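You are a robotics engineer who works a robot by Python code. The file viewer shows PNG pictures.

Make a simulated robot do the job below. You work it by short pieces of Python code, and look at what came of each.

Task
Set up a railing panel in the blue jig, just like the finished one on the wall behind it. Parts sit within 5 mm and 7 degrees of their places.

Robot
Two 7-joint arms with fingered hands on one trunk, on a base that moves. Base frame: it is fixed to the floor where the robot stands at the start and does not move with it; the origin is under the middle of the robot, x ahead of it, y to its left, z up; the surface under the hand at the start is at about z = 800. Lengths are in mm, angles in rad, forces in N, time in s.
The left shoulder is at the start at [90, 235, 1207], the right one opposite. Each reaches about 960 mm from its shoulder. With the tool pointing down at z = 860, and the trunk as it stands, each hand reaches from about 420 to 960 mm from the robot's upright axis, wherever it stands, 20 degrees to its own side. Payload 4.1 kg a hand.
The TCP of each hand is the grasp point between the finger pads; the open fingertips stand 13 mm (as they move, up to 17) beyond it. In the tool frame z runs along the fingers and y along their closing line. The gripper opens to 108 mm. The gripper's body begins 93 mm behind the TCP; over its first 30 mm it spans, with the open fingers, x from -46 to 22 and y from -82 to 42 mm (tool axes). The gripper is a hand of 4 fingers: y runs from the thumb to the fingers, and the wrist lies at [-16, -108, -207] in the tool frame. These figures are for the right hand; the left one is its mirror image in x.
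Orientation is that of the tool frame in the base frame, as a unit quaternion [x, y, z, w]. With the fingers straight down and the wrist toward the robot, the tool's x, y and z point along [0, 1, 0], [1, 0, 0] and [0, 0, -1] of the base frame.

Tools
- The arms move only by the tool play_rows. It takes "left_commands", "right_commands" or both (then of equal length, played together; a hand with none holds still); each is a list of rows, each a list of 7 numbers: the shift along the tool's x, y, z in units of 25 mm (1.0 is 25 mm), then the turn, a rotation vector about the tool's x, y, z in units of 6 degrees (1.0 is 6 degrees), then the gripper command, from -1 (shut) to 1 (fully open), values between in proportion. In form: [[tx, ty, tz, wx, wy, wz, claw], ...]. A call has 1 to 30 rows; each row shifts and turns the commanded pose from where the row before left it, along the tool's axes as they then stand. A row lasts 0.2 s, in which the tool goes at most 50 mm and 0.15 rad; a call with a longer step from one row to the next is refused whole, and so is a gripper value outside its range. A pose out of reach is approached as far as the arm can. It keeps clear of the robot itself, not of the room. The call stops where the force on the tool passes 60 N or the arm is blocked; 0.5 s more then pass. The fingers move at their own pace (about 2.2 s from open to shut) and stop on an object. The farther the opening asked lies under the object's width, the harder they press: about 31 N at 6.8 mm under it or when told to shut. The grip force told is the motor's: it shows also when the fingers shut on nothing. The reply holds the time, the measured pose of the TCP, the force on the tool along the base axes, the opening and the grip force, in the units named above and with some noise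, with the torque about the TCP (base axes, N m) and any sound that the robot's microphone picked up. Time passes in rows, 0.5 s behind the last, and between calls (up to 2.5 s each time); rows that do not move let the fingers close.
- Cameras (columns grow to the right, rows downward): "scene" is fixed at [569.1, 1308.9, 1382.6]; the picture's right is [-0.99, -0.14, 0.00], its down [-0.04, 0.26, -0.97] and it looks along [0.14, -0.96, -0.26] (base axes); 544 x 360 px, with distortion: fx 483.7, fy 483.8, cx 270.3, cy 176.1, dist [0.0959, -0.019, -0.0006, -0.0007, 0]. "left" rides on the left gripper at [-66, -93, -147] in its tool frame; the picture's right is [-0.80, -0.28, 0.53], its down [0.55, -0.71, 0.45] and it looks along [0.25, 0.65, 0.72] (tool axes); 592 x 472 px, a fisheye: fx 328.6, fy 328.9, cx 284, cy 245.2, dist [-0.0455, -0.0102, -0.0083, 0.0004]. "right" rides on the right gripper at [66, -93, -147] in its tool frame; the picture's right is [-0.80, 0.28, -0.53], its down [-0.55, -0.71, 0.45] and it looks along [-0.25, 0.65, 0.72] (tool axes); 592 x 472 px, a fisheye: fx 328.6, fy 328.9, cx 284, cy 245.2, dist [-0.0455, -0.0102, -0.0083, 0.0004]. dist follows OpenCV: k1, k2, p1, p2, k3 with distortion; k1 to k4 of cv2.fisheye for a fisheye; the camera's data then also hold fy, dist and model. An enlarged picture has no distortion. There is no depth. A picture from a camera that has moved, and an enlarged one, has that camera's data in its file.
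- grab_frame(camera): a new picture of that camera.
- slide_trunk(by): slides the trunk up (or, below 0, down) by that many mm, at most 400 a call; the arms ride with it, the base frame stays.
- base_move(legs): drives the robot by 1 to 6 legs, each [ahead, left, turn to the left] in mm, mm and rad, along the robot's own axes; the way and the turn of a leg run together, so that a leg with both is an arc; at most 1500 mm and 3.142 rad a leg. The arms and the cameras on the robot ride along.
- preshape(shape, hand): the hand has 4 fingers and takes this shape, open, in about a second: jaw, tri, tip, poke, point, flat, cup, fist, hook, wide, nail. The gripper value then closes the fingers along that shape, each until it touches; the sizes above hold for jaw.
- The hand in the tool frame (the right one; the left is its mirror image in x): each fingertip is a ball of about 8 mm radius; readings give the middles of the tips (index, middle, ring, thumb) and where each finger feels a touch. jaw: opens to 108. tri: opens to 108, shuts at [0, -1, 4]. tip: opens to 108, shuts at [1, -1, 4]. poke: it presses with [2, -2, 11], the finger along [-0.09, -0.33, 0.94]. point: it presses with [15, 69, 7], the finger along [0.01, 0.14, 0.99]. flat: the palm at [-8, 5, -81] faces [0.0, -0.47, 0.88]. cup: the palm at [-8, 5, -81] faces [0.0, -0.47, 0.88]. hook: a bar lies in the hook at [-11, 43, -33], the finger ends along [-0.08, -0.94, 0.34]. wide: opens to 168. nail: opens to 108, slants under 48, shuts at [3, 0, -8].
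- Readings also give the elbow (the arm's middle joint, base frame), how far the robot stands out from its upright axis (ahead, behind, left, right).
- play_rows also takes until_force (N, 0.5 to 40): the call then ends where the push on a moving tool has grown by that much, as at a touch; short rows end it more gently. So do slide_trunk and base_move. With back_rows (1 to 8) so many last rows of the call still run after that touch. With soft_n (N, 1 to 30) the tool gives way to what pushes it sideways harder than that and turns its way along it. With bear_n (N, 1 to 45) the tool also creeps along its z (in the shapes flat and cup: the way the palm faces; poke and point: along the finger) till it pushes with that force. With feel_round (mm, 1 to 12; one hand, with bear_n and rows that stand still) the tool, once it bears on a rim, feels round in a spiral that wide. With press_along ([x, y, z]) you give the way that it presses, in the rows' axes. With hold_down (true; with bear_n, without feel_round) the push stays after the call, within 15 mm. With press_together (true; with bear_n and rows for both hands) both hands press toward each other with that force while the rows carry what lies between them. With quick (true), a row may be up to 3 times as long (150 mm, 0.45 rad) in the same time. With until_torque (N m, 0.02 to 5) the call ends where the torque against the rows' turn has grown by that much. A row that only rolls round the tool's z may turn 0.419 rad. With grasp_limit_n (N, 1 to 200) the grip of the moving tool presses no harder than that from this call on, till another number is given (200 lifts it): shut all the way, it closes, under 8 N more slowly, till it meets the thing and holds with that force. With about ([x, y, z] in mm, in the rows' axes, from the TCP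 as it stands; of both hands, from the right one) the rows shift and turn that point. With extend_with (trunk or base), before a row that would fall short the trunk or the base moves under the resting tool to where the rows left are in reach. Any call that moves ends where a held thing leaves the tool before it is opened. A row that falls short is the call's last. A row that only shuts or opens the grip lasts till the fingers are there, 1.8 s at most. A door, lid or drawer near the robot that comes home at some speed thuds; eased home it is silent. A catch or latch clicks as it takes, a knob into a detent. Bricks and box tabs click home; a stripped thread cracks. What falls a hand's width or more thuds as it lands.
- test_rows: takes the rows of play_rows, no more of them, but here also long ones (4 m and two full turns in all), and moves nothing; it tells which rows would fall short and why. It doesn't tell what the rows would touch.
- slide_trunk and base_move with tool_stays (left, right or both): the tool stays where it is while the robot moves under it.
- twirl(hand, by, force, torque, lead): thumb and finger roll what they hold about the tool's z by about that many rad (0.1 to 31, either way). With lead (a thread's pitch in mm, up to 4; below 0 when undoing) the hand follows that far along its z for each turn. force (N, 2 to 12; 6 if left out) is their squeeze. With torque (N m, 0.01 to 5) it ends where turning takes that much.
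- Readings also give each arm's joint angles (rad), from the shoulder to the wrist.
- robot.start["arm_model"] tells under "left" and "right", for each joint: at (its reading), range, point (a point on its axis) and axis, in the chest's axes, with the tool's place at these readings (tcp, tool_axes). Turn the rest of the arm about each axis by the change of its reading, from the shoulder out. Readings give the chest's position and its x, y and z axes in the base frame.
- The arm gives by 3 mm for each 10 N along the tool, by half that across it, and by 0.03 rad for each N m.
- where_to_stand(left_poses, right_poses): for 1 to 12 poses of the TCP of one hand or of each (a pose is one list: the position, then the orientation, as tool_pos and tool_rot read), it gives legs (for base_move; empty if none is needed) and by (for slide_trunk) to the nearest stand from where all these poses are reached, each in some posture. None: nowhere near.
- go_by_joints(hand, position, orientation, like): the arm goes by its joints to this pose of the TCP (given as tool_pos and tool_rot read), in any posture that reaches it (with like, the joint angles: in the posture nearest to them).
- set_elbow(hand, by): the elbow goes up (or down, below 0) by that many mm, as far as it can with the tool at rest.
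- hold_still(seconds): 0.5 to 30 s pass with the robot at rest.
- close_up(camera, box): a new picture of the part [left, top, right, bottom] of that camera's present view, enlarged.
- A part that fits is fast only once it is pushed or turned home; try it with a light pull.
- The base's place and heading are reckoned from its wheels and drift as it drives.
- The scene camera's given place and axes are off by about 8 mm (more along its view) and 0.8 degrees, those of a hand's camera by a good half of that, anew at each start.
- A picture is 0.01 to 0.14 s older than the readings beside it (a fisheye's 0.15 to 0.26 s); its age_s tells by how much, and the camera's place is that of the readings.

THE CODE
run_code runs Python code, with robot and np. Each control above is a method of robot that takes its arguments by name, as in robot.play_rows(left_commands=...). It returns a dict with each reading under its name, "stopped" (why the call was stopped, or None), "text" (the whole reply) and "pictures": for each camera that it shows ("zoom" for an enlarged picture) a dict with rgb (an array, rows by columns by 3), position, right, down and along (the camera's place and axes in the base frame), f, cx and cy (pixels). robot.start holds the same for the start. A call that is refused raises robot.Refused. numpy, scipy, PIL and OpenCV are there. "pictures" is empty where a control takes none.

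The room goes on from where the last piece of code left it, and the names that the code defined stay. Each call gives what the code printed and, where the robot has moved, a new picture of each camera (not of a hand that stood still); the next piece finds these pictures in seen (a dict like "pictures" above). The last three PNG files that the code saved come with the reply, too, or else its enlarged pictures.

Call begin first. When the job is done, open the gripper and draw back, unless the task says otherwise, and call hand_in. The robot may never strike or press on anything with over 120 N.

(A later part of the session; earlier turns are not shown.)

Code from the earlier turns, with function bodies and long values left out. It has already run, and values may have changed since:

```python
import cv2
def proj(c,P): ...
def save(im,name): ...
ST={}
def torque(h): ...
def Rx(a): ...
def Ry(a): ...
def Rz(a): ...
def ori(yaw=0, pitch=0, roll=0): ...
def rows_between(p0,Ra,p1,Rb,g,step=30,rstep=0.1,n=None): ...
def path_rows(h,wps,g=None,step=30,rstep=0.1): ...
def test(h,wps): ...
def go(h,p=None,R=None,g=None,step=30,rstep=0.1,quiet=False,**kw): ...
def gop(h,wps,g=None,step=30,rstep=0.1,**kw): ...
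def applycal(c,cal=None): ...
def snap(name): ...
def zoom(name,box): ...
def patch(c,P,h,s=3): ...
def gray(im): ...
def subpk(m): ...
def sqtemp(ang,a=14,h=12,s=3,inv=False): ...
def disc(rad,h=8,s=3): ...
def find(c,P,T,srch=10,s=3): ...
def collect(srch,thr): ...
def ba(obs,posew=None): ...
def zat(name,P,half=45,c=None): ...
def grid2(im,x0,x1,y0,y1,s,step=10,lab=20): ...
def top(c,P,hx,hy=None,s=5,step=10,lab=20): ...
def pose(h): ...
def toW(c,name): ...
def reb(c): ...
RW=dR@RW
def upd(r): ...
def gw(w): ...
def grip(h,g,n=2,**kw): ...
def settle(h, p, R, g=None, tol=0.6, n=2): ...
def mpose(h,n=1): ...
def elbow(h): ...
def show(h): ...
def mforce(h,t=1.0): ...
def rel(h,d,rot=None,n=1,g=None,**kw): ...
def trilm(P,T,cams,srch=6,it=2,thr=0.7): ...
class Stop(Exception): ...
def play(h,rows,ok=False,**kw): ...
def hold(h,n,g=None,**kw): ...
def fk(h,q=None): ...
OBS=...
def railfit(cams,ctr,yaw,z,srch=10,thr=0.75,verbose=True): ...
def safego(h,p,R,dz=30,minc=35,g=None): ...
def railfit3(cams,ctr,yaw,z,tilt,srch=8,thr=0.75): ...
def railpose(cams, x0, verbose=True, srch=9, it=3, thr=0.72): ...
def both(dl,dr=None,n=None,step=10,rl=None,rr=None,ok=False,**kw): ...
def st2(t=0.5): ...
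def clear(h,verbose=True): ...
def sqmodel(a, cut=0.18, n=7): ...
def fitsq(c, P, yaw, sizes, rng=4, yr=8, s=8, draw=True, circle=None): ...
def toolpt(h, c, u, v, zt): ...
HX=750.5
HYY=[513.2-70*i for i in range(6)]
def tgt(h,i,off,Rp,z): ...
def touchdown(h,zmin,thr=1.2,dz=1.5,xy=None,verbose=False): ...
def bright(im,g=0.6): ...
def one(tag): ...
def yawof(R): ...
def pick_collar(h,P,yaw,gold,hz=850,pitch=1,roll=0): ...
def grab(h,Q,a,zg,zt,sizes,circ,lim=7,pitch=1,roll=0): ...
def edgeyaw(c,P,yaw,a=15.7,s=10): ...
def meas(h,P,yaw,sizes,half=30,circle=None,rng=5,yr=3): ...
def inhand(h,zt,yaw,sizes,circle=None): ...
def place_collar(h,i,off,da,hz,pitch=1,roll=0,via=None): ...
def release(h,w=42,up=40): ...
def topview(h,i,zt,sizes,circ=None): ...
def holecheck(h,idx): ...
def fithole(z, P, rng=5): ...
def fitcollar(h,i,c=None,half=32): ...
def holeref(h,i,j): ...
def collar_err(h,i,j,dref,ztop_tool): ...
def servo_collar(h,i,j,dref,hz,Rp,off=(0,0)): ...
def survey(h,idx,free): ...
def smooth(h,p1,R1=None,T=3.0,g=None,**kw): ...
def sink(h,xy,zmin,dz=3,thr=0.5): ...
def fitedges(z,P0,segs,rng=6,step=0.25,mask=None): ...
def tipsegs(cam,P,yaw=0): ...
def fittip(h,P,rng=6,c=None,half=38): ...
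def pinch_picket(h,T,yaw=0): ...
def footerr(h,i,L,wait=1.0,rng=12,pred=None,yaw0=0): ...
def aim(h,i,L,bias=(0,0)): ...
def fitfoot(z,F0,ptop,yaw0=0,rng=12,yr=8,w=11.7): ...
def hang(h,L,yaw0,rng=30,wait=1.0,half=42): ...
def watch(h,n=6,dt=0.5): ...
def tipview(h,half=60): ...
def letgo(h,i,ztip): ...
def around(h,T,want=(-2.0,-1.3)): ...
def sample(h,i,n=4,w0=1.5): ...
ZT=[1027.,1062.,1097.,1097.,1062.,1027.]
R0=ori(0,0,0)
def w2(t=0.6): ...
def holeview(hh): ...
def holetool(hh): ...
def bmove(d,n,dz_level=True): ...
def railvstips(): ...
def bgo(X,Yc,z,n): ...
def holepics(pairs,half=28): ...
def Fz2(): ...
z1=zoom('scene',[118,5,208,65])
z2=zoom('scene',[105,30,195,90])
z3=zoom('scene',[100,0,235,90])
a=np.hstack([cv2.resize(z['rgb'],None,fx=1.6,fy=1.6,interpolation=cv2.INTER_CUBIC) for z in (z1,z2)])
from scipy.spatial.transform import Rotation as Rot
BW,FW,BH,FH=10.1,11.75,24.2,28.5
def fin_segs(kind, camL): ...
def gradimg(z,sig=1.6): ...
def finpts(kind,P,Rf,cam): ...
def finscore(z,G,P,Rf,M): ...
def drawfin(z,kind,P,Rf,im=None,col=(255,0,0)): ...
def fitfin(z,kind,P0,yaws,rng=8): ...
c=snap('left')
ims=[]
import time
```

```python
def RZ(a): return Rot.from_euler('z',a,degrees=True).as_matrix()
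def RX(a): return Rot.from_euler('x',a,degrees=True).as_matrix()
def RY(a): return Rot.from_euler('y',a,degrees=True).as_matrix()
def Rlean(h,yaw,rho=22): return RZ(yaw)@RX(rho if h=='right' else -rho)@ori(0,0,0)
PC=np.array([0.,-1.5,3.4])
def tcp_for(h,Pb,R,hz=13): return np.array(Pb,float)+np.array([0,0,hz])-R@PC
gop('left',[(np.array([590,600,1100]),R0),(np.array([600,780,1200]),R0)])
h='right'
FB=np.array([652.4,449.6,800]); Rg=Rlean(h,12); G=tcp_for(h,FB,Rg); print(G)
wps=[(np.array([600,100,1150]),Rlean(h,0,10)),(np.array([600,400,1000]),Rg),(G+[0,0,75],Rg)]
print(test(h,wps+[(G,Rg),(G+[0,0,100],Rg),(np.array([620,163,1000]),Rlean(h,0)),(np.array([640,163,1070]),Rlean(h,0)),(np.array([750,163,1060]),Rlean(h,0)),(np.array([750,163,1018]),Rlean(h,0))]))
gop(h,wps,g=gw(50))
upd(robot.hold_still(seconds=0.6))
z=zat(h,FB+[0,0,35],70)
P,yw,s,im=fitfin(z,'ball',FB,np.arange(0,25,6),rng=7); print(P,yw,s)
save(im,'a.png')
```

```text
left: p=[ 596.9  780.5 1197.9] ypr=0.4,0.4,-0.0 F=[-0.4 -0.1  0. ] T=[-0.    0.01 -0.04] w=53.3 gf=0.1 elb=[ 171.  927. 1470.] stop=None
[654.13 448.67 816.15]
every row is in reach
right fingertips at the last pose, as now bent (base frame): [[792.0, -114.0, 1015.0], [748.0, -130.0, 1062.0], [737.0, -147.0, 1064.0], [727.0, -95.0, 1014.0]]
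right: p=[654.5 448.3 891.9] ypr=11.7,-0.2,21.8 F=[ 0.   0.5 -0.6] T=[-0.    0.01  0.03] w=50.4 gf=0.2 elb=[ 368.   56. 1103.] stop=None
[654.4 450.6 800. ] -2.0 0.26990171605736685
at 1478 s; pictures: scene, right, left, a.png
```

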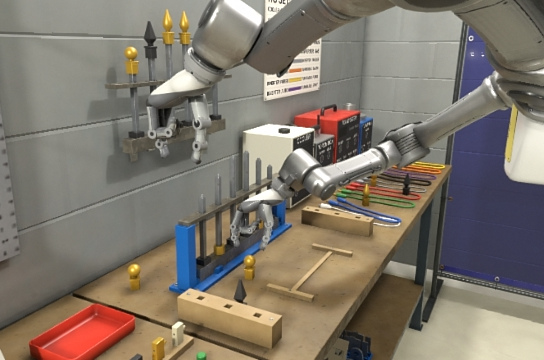

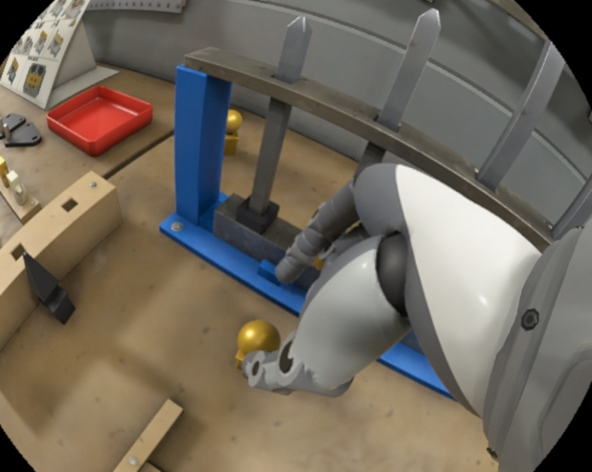

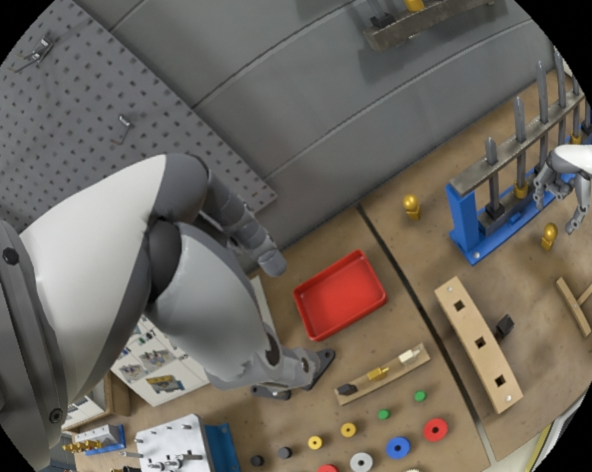

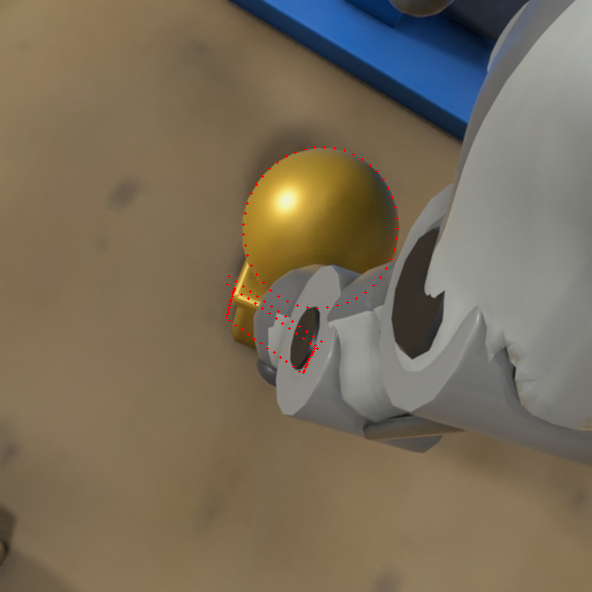

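```python
FB=np.array([653.8,450.5,800]); G=tcp_for(h,FB,Rg)
ims=[]
for dz in (45,25,10,2):
    go(h,G+[0,0,dz],Rg,step=5,quiet=True,until_force=3)
    F=mforce(h,0.5)
    z=zat(h,FB+[0,0,30],80)
    P,yw,s,im=fitfin(z,'ball',FB,[12],rng=4); print(pose(h)[0],F,ST.get('stopped'),ST.get(h+'_touch'),P,yw,round(s,2)); ims.append(cv2.resize(im,(440,440)))
    if np.abs(F).max()>1.0 or np.linalg.norm(P-FB)>4.5: break
save(np.hstack(ims),'a.png')
zz=zoom('scene',[205,205,295,290]); save(cv2.resize(zz['rgb'],None,fx=1.5,fy=1.5),'b.png')
```

```text
[655.17 450.   861.5 ] [0.18 0.03 0.26] None None [654.1 450.2 800. ] 13.0 0.25
[656.38 449.58 840.4 ] [-0.13  0.45  0.1 ] None None [654.5 451.5 800. ] 15.0 0.3
[656.41 449.48 824.8 ] [0.06 0.06 0.23] None None [652.5 451.1 800. ] 14.0 0.37
[654.32 450.02 818.3 ] [-0.12 -0.26  0.1 ] None None [652.1 449.5 800. ] 15.0 0.36
at 1485 s; pictures: scene, right, a.png, b.png
```

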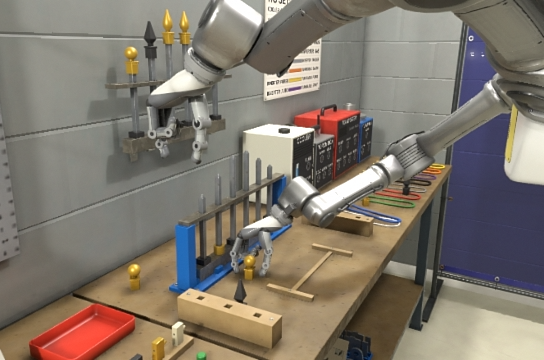

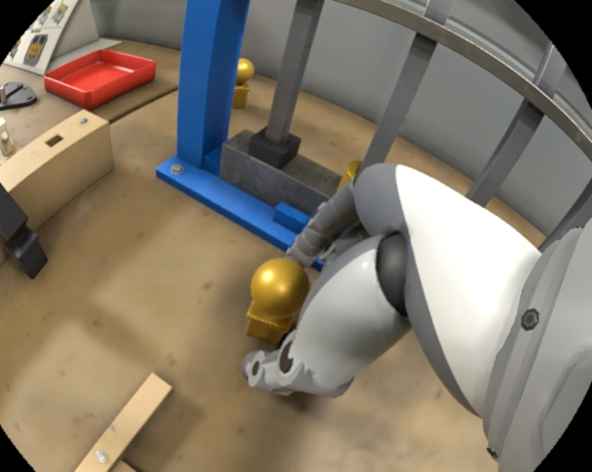

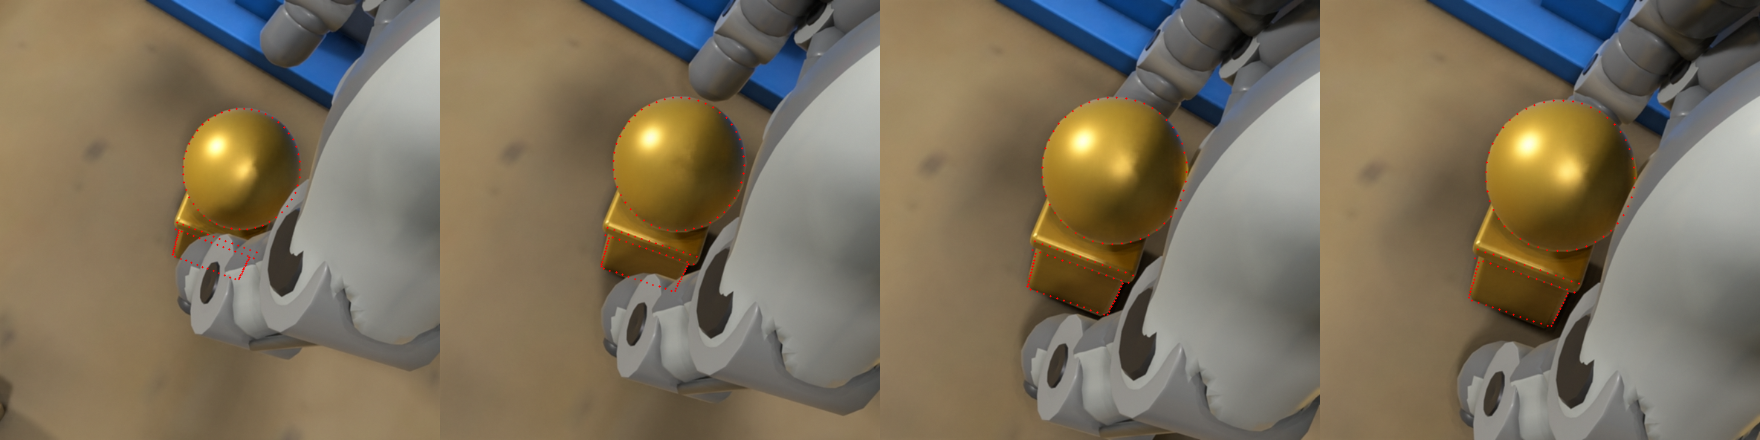

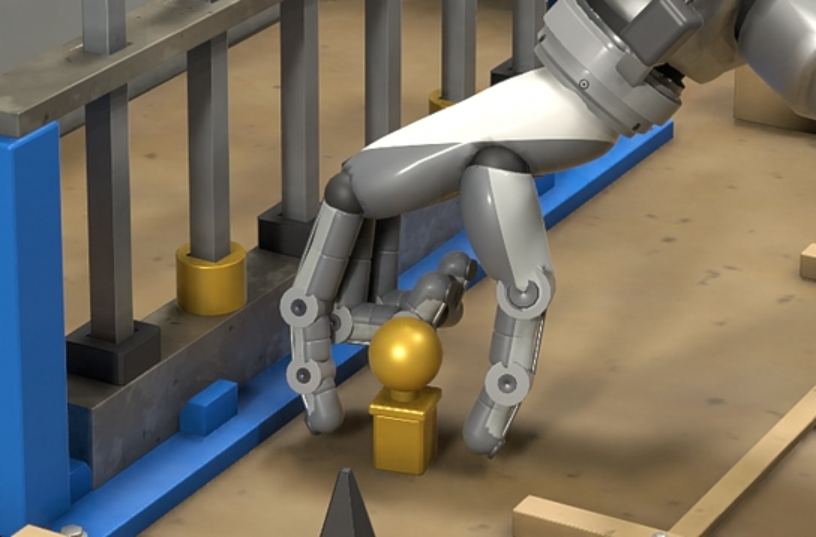

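```python
rel(h,[-0.3,-1.0,-1.5],n=2)
hold(h,8,-1,grasp_limit_n=12)
watch(h,2)
pg,Rgm=pose(h)
z=zat(h,FB+[0,0,30],70)
P,yw,s,im=fitfin(z,'ball',FB,[12],rng=4); print(pg,P,yw,s)
FT=Rgm.T@(P-pg); FR=Rgm.T@RZ(yw); print('finial in tool',FT)
rel(h,[0,0,6],n=3)
watch(h,3)
p,R=pose(h)
z=zat(h,p+R@FT+[0,0,30],70)
im2=drawfin(z,'ball',p+R@FT,R@FR)
save(np.hstack([im,im2]),'a.png')
zz=zoom('scene',[205,205,295,290]); save(cv2.resize(zz['rgb'],None,fx=1.5,fy=1.5),'b.png')
```

```text
[0.7, 12.4, 4.9] [-0.8, -17.5, 3.2] w 15.9 f 11.9 F [-0.1, -0.28, 0.28] [1.0, 8.1, 3.8] [-0.6, -13.2, 3.3]
    [0.7, 12.4, 4.9] [-0.8, -17.5, 3.2] w 15.9 f 12.0 F [-0.02, -0.17, 0.12] [-0.1, 7.7, 4.2] [0.1, -12.8, 3.2]
[654.61 449.48 818.6 ] [651.1 449.5 800. ] 14.0 0.27154980150418595
finial in tool [-6.2  -3.44 17.55]
    [0.7, 12.4, 4.9] [-0.8, -17.5, 3.2] w 15.9 f 12.3 F [-0.16, 0.09, -0.7] [0.3, 8.2, 4.1] [0.5, -11.7, 3.4]
    [0.7, 12.4, 4.9] [-0.8, -17.5, 3.2] w 15.9 f 11.7 F [0.03, 0.21, -0.36] [1.4, 8.9, 3.5] [0.4, -12.9, 3.5]
    [0.7, 12.4, 4.9] [-0.8, -17.5, 3.2] w 15.9 f 11.8 F [-0.16, -0.35, -0.79] [0.6, 9.0, 3.5] [-0.7, -12.7, 2.7]
at 1494 s; pictures: scene, right, a.png, b.png
```

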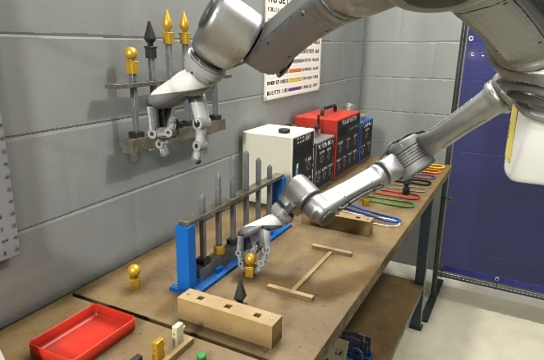

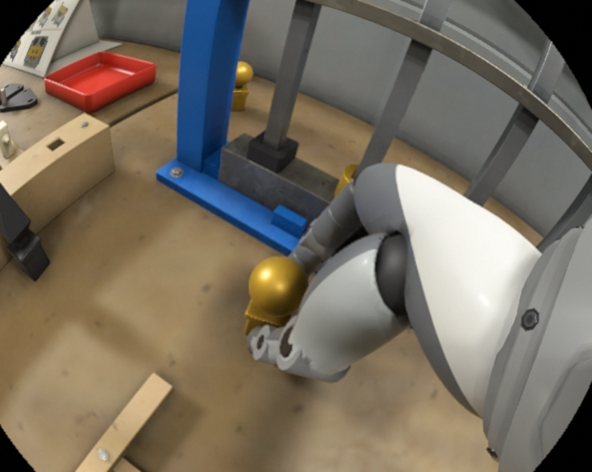

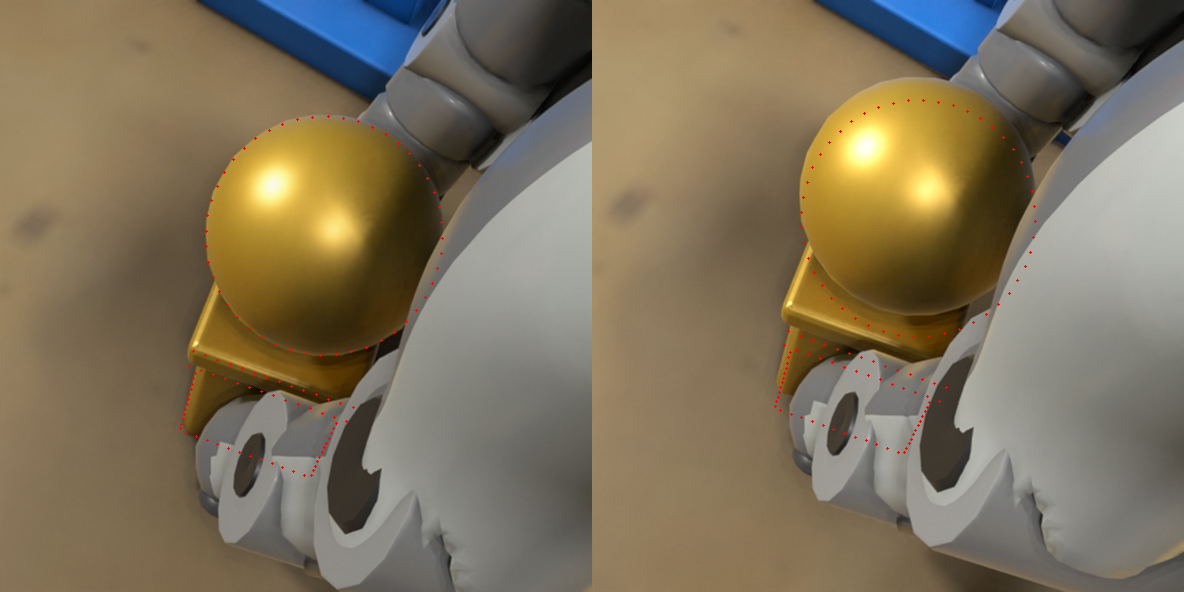

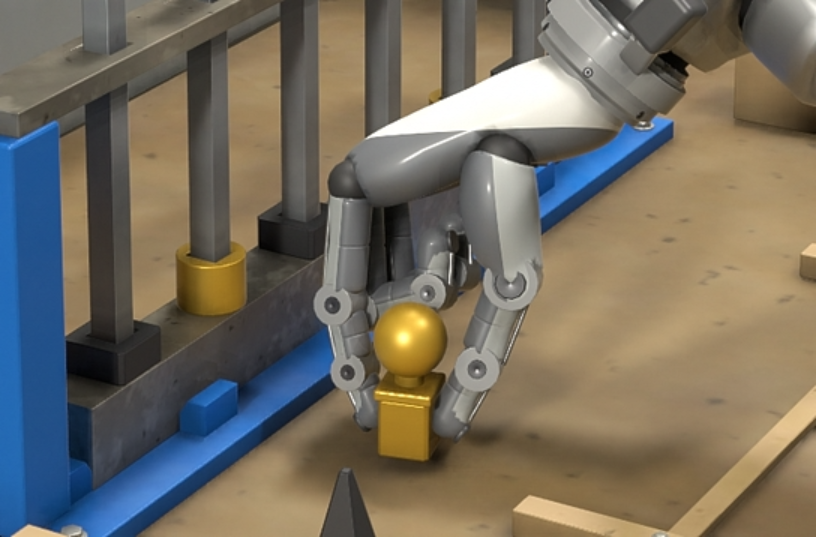

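```python
def ft_from_tips(h,pg,Rgm,zb=800.):
    # finial's bottom centre in the tool frame: under the middle of the two fingertips
    a=np.array(ST[h+'_fingertips'][0]); b=np.array(ST[h+'_fingertips'][3]); m=(a+b)/2
    return m
m=ft_from_tips(h,pg,Rgm); print(m)
FT=np.array([FT[0],m[1],FT[2]]); print(FT)
def prepose(h,i,FT,R,side=35,up=12):
    sg=-1 if h=='right' else 1
    return np.array([HX,HYY[i]+sg*side,ZT[i]+up])-R@FT
Rp=Rlean(h,-2)
Pp=prepose(h,5,FT,Rp); print(Pp)
p,R=pose(h)
smooth(h,np.array([635,440,930]),None,T=2.5)
smooth(h,np.array([635,Pp[1],Pp[2]+10]),Rp,T=4.5)
smooth(h,Pp,Rp,T=3.0)
watch(h,1); clear(h)
T,sc,im=fittip(h,np.array([HX,HYY[5],ZT[5]]),rng=6); print(T,sc)
p,R=pose(h); print('base',p+R@FT)
z=zat(h,p+R@FT+[0,0,30],70)
im2=drawfin(z,'ball',p+R@FT,R@FR)
save(np.hstack([im,im2]),'a.png')
```

```text
[-0.05 -2.55  4.05]
[-6.2  -2.55 17.55]
[ 753.02  127.29 1057.6 ]
    [1.0, 14.1, 6.0] [0.2, -18.0, 2.4] w 14.9 f 11.9 F [-0.27, -0.32, -0.69] [0.8, 8.8, 3.3] [-0.4, -11.3, 3.5]
   clear right [(103, 'palm', 'P5'), (128, 'palm', 'P4'), (131, 'palm', 'cool1')]
[ 750.25  162.45 1027.  ] 0.6804702672610136
base [ 750.47  129.25 1038.3 ]
at 1505 s; pictures: scene, right, a.png
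```

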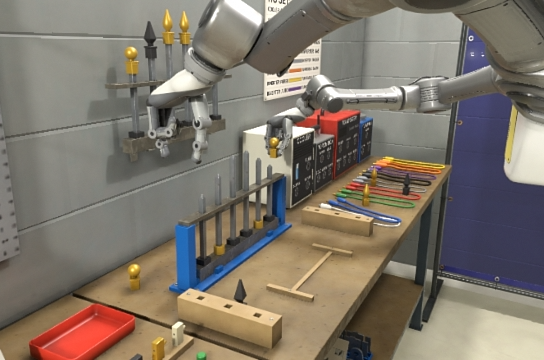

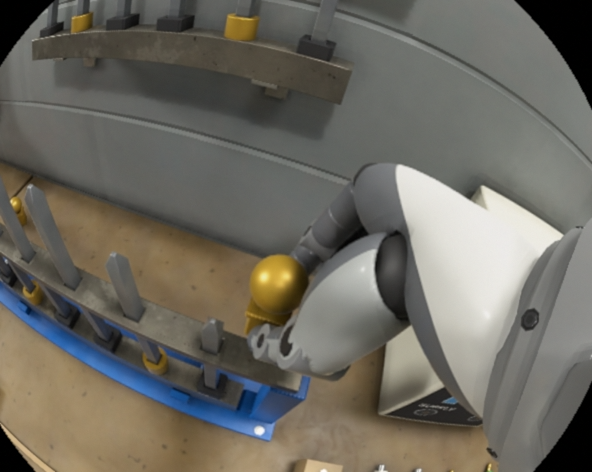

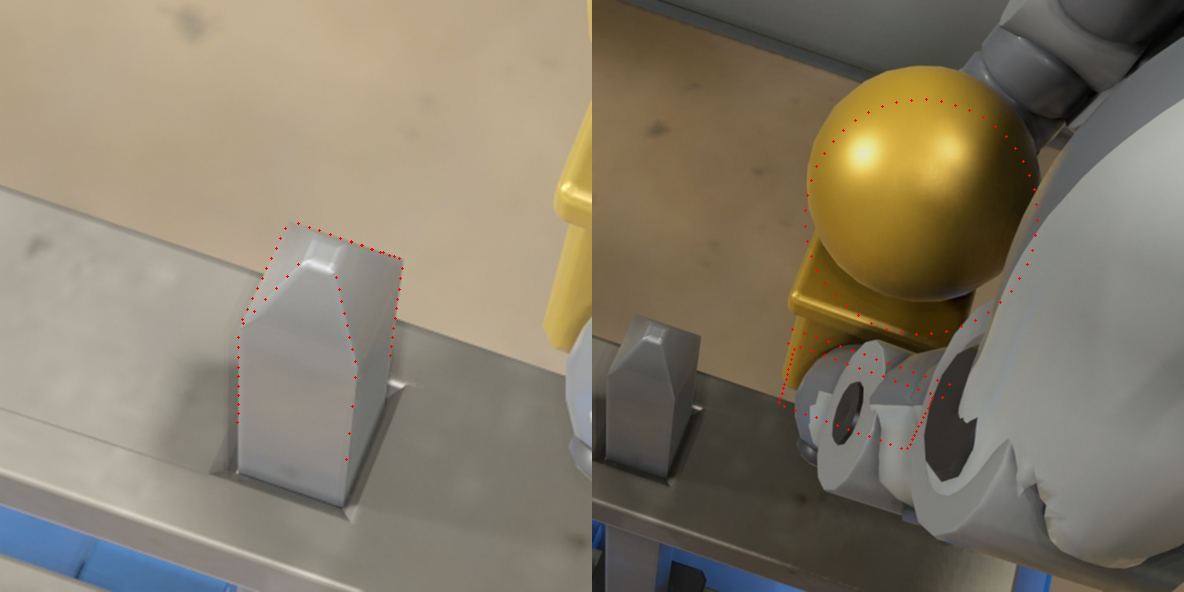

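```python
Tt=T.copy()
Gp=np.array([Tt[0]-1.5,Tt[1],ZT[5]+6])-Rp@FT
smooth(h,Gp,Rp,T=2.0)
settle(h,Gp,Rp,n=2,tol=1.0)
upd(robot.hold_still(seconds=0.5))
p,R=pose(h); print('base',p+R@FT)
def sideviews(i,cams=('scene','left'),dz=5):
    ims=[]
    for cn in cams:
        z=zat(cn,np.array([HX,HYY[i],ZT[i]+dz]),30 if cn=='scene' else 36)
        im=z['rgb']; H,W=im.shape[:2]; q=proj(z,np.array([[HX,HYY[i],ZT[i]+dz]]))[0]
        d=np.linalg.norm(np.array([HX,HYY[i],ZT[i]])-z['position']); s=z['f']/d
        r=int(min(60*s,H/2)); x0=int(np.clip(q[0]-r,0,W-2*r)); y0=int(np.clip(q[1]-r,0,H-2*r))
        ims.append(cv2.resize(im[y0:y0+2*r,x0:x0+2*r],(592,592),interpolation=cv2.INTER_CUBIC))
    return ims
z=zat(h,p+R@FT,70)
save(np.hstack(sideviews(5)+[z['rgb']]),'a.png')
```

```text
base [ 748.93  161.86 1033.5 ]
at 1509 s; pictures: scene, right, a.png
```

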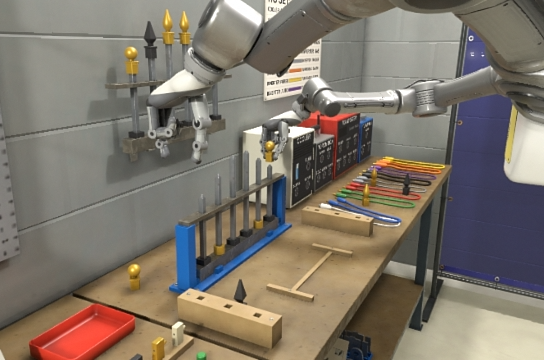

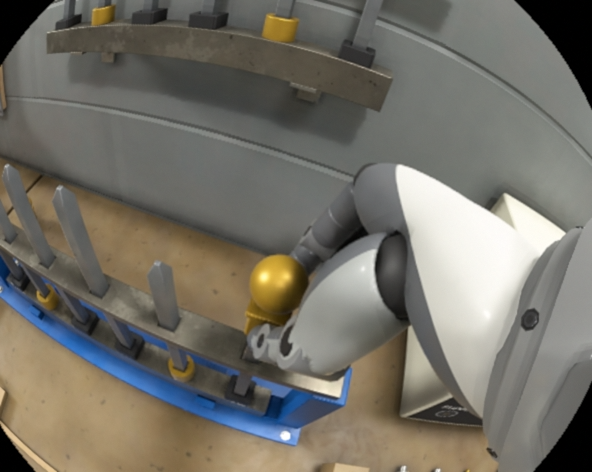

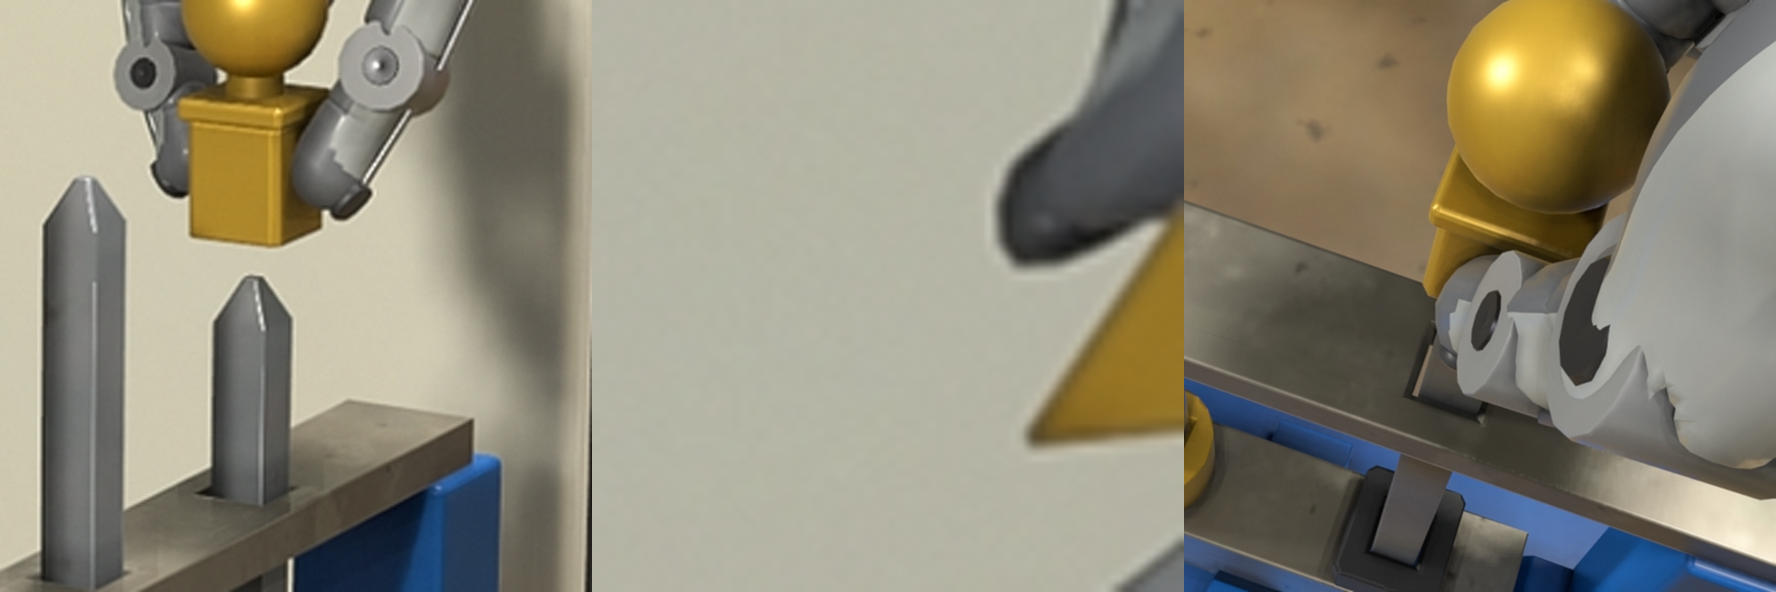

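```python
def capdown(h,Gp,Rp,i,thr=1.0,dz=4,maxd=30):
    while True:
        p,R=pose(h); zb=(p+R@FT)[2]
        if zb<ZT[i]-maxd: print('no touch'); return False
        step=dz if zb>ZT[i]-16 else 2.5
        d=np.clip((Gp-p)[:2]*0.5,-1,1)
        rel(h,[d[0],d[1],-step],n=2)
        F=mforce(h,0.5); p,R=pose(h); print('   ',np.round(p+R@FT-np.array([HX,HYY[i],ZT[i]]),1),np.round(F,1))
        if F[2]>thr: return True
capdown(h,Gp,Rp,5)
save(np.hstack(sideviews(5,('scene',),0)+[zat(h,pose(h)[0],70)['rgb']]),'a.png')
```

```text
[-0.2 -1.1  3.2] [-0.2 -0.1 -0.7]
    [-2.5 -0.4 -1. ] [-0.5  0.1 -0.7]
    [-1.1 -0.5 -6.3] [ 0.3  0.1 -0.7]
    [ -1.3  -1.9 -10.4] [-0.1  0.6 -0.4]
    [ -2.2  -0.6 -13.1] [ 0.6 -0.1 -0.6]
    [ -1.8  -1.8 -17.1] [-0.1 -0.  -0.6]
    [ -1.4  -0.5 -20.4] [-0.  -0.3 -0.4]
    [ -1.   -1.  -23.3] [ 0.1 -0.4 -0.4]
    [ -1.4  -0.2 -24.7] [-0.3  0.1 -0.7]
    [ -1.6  -1.5 -26.8] [ 0.4 -0.2 -0.4]
    [ -2.1  -0.9 -27.1] [ 1.8 -0.3  3.3]
at 1522 s; pictures: scene, right, a.png
```

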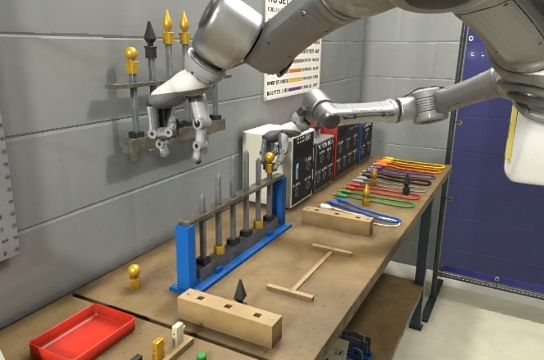

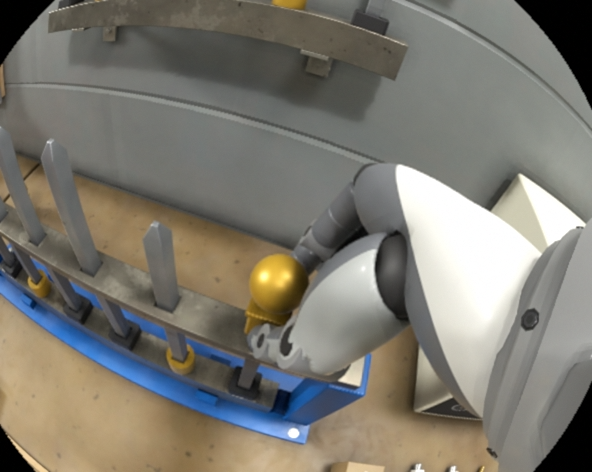

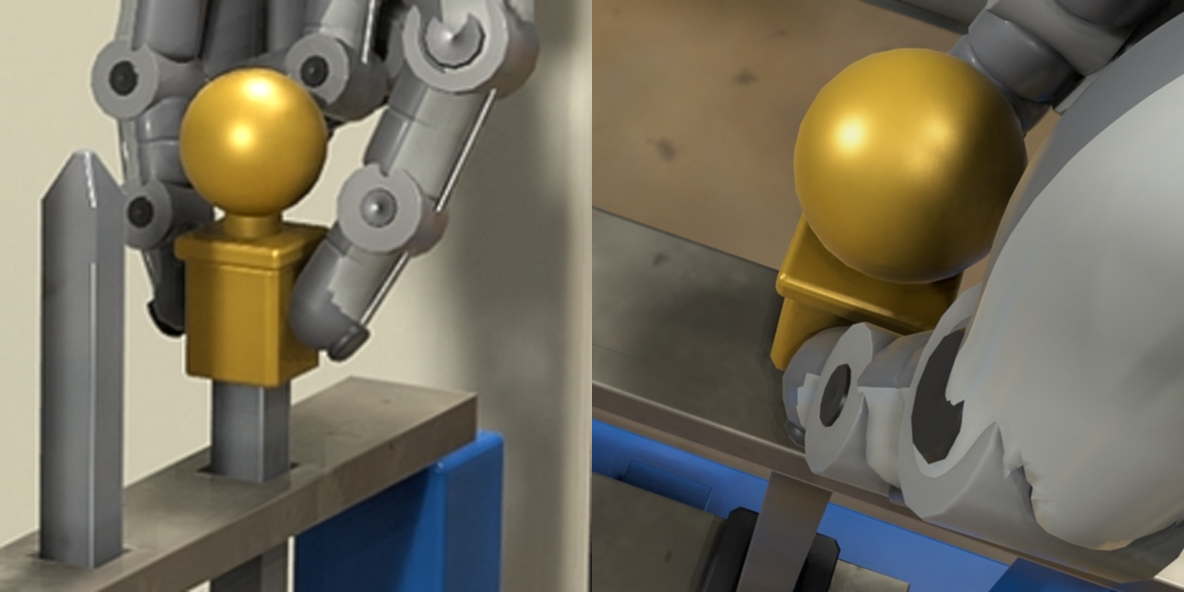

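```python
def capoff(h,i,up=95):
    F=RW@np.array(ST[h+'_mean force'])
    rel(h,[np.clip(F[0]*0.4,-1,1),0,1],n=1)
    hold(h,6,gw(52),ok=True)
    print(ST[h+'_width'],ST.get(h+'_touch'))
    p,R=pose(h)
    rel(h,[0,0,up],n=int(up/8),ok=True)
    show(h)
capoff(h,5)
OBS['P5']=(750.5,HYY[5],1062,15)
save(np.hstack(sideviews(5,('scene',),0)+[zat(h,np.array([HX,HYY[5],1030]),70)['rgb']]),'a.png')
```

```text
52.6 None
right: p=[ 750.1  160.6 1111.4] ypr=-1.8,0.1,22.0 F=[ 0.5  0.2 -0.1] T=[-0.04  0.02  0.02] w=52.6 gf=0.1 elb=[ 360. -128. 1250.] stop=None
at 1528 s; pictures: scene, right, a.png
```

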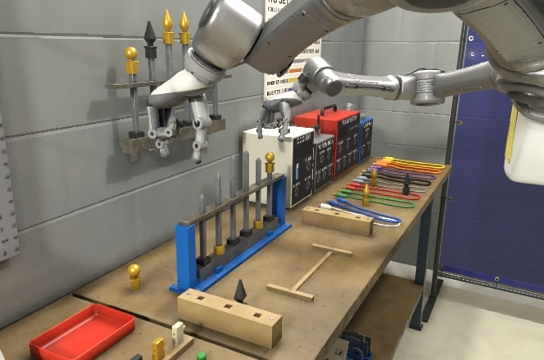

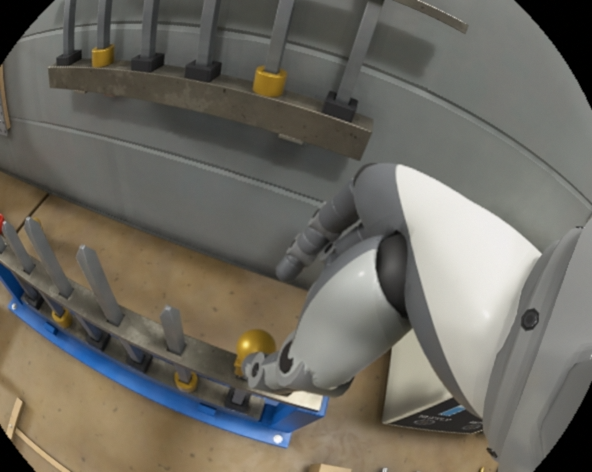

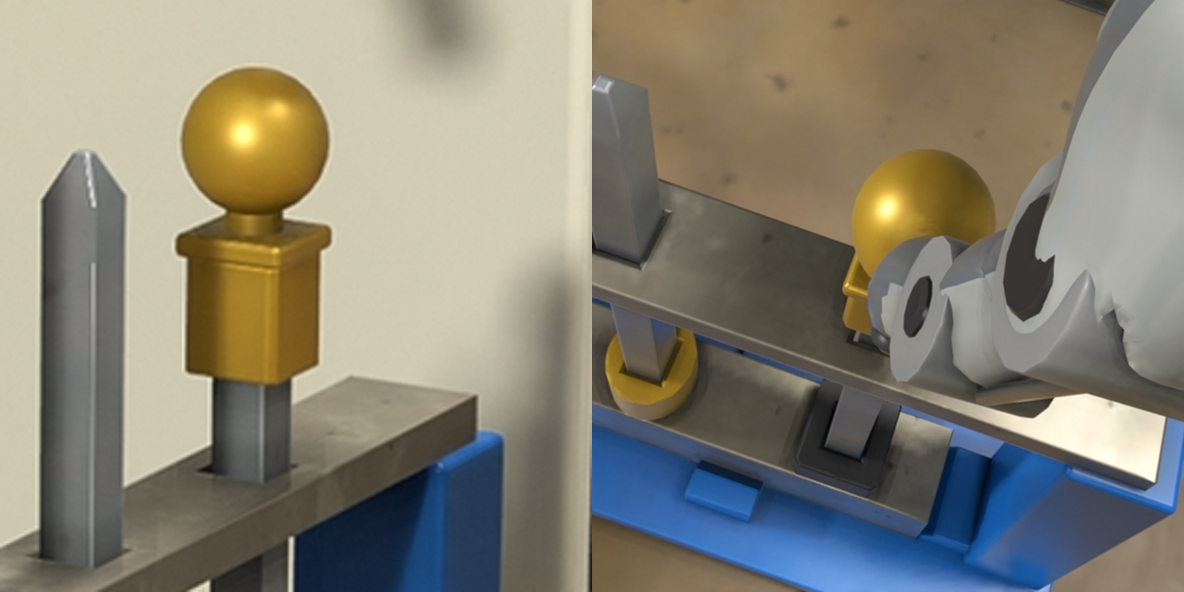

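```python
wps=[(np.array([630,120,1130]),Rlean(h,0,10)),(np.array([590,-200,1050]),Rlean(h,-10,0)),(np.array([580,-310,940]),Rlean(h,-10,0))]
print(test(h,wps))
gop(h,wps)
upd(robot.hold_still(seconds=0.6))
c=snap(h)
z=zat(h,np.array([567,-262,835]),70,c=c)
P,yw,s,im=fitfin(z,'flame',[567,-262,800],np.arange(0,90,6),rng=12); print(P,yw,s)
save(im,'a.png')
```

```text
every row is in reach
right fingertips at the last pose, as now bent (base frame): [[475.0, -510.0, 937.0], [438.0, -500.0, 992.0], [427.0, -514.0, 1001.0], [415.0, -480.0, 938.0]]
right: p=[ 582.8 -311.5  940.8] ypr=-9.8,-0.1,-0.2 F=[-0.   0.1  0. ] T=[ 0.03 -0.02  0.  ] w=52.6 gf=0.1 elb=[ 160. -265. 1289.] stop=None
[ 565.3 -260.7  800. ] 37.0 0.3447710764747887
at 1534 s; pictures: scene, right, a.png
```

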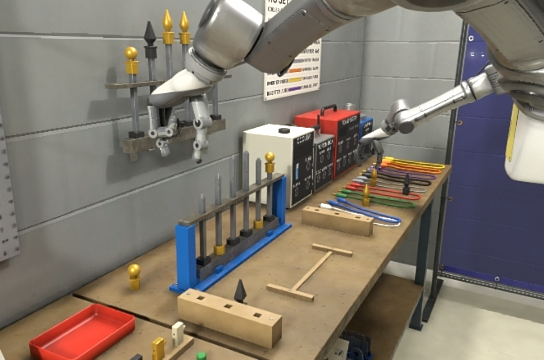

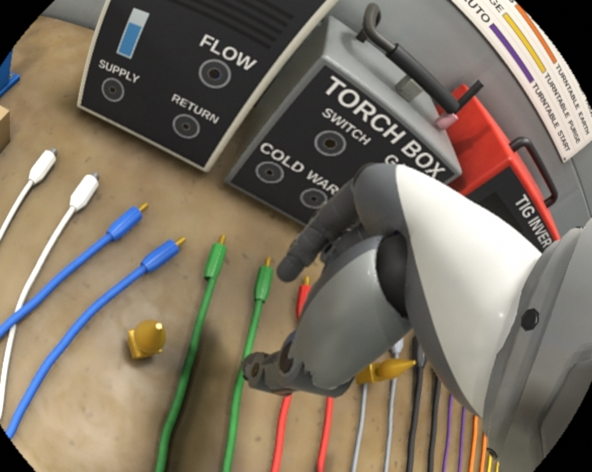

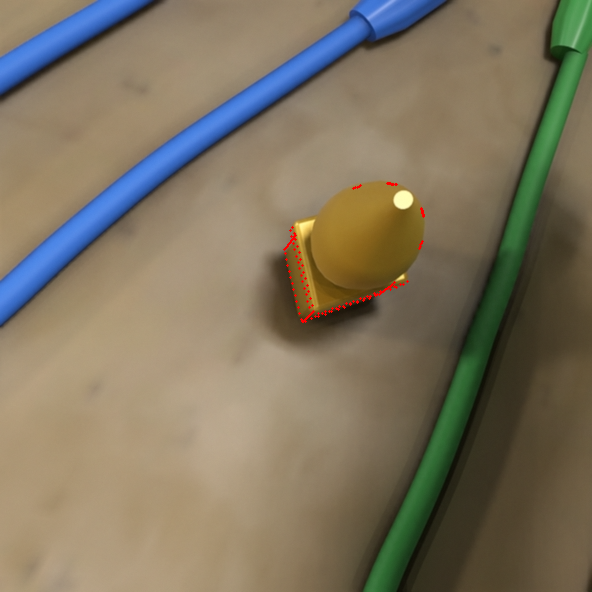

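```python
def approach(h,kind,FB,yw,rho=22,hz=13,top=100,stages=(70,45,22,8,1),via=None):
    FB=np.array(FB,float); Rg=Rlean(h,yw,rho); G=tcp_for(h,FB,Rg,hz)
    ims=[]
    gop(h,(via or [])+[(G+[0,0,top],Rg)],g=gw(52))
    for dz in stages:
        go(h,G+[0,0,dz],Rg,step=6,quiet=True,until_force=3)
        F=mforce(h,0.5)
        z=zat(h,FB+[0,0,38],95)
        P,y2,s,im=fitfin(z,kind,FB,[yw],rng=4); print(dz,pose(h)[0],F,ST.get('stopped'),ST.get(h+'_touch'),P,y2,round(s,2)); ims.append(cv2.resize(im,(360,360)))
        if np.abs(F).max()>1.0 or np.linalg.norm(P-FB)>5 or ST.get('stopped'): print('CHECK'); break
    return Rg,G,P,y2,np.hstack(ims)
FB=np.array([565.3,-260.7,800]); Rg=Rlean(h,-53); G=tcp_for(h,FB,Rg)
print(test(h,[(G+[0,0,130],Rg),(G,Rg),(G+[0,0,200],Rg),(np.array([620,100,1130]),Rlean(h,0)),(np.array([750,340,1130]),Rlean(h,0)),(np.array([750,373,1087]),Rlean(h,0))]))
Rg,G,P,y2,im=approach(h,'flame',FB,-53,top=125,stages=(85,60))
save(im,'a.png')
zz=zoom('scene',[325,150,415,215]); save(cv2.resize(zz['rgb'],None,fx=1.5,fy=1.5),'b.png')
```

```text
every row is in reach
right fingertips at the last pose, as now bent (base frame): [[862.0, 85.0, 1087.0], [818.0, 70.0, 1134.0], [808.0, 52.0, 1136.0], [798.0, 105.0, 1086.0]]
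right: p=[ 565.2 -260.2  942.6] ypr=-53.2,0.1,22.4 F=[ 0.1 -0.3 -0.8] T=[0.06 0.01 0.04] w=52.6 gf=0.1 elb=[  96. -265. 1223.] stop=None
85 [ 565.18 -265.27  900.7 ] [ 0.33 -0.16 -0.3 ] None None [ 565.3 -260.7  800. ] -56.0 0.3
60 [ 564.06 -260.89  877.  ] [-0.33  0.13 -0.15] None None [ 565.3 -259.7  800. ] -57.0 0.28
at 1541 s; pictures: scene, right, a.png, b.png
```

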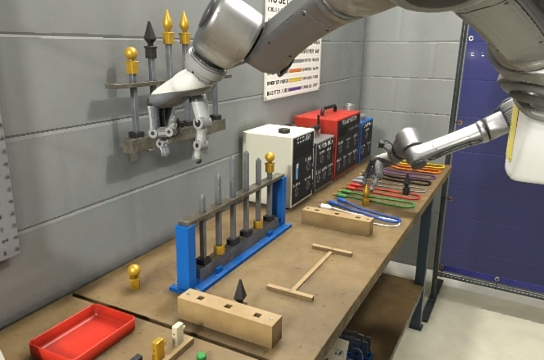

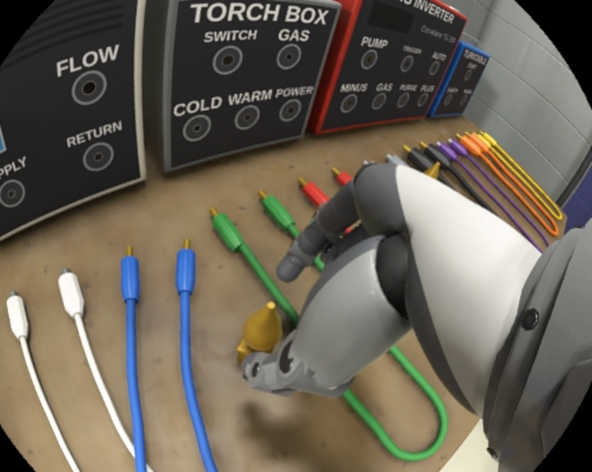

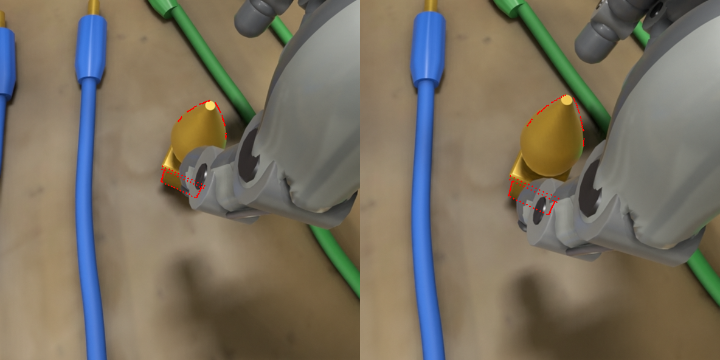

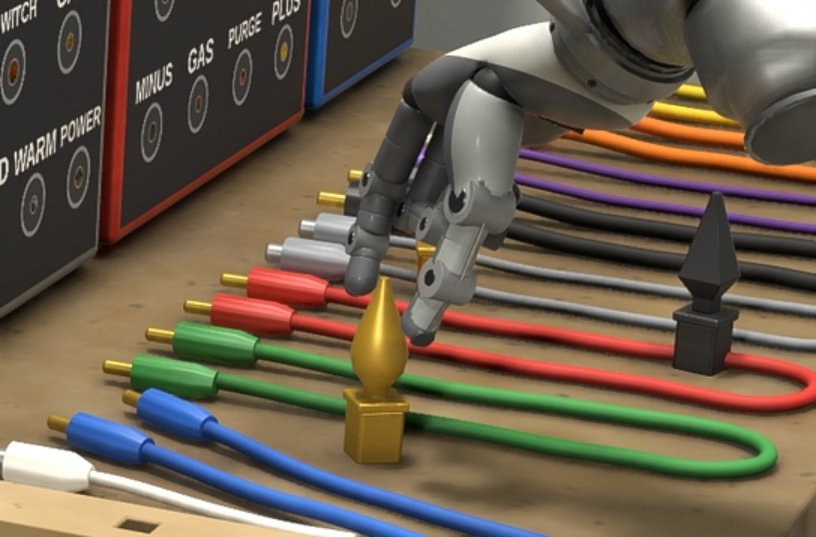

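```python
def descend(h,kind,FB,yw,stages,rho=22,hz=13):
    FB=np.array(FB,float); Rg=Rlean(h,yw,rho); G=tcp_for(h,FB,Rg,hz); ims=[]
    for dz in stages:
        go(h,G+[0,0,dz],Rg,step=6,quiet=True,until_force=3)
        F=mforce(h,0.5)
        z=zat(h,FB+[0,0,38],95)
        P,y2,s,im=fitfin(z,kind,FB,[yw],rng=4); print(dz,pose(h)[0],F,ST.get('stopped'),ST.get(h+'_touch'),P,y2,round(s,2)); ims.append(cv2.resize(im,(440,440)))
        if np.abs(F).max()>1.0 or np.linalg.norm(P-FB)>5 or ST.get('stopped'): print('CHECK'); break
    return Rg,G,P,y2,np.hstack(ims)
FB=np.array([565.2,-260.3,800])
Rg,G,P,y2,im=descend(h,'flame',FB,-55,(38,20,8,1))
save(im,'a.png')
zz=zoom('scene',[325,150,415,215]); save(cv2.resize(zz['rgb'],None,fx=1.5,fy=1.5),'b.png')
print(G,pose(h)[0])
```

```text
38 [ 566.58 -262.34  854.1 ] [ 0.2  -0.11  0.07] None None [ 565.5 -260.3  800. ] -56.0 0.31
20 [ 562.48 -262.72  837.3 ] [-0.38  0.11 -0.1 ] None None [ 566.5 -259.9  800. ] -55.0 0.38
8 [ 566.19 -261.52  823.7 ] [-0.24  0.16  0.05] None None [ 565.5 -259.9  800. ] -55.0 0.37
1 [ 564.95 -263.12  815.9 ] [-0.07 -0.01  0.17] None None [ 567.2 -260.3  800. ] -55.0 0.35
[ 565.02 -262.26  816.15] [ 564.95 -263.12  815.9 ]
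at 1547 s; pictures: scene, right, a.png, b.png
```

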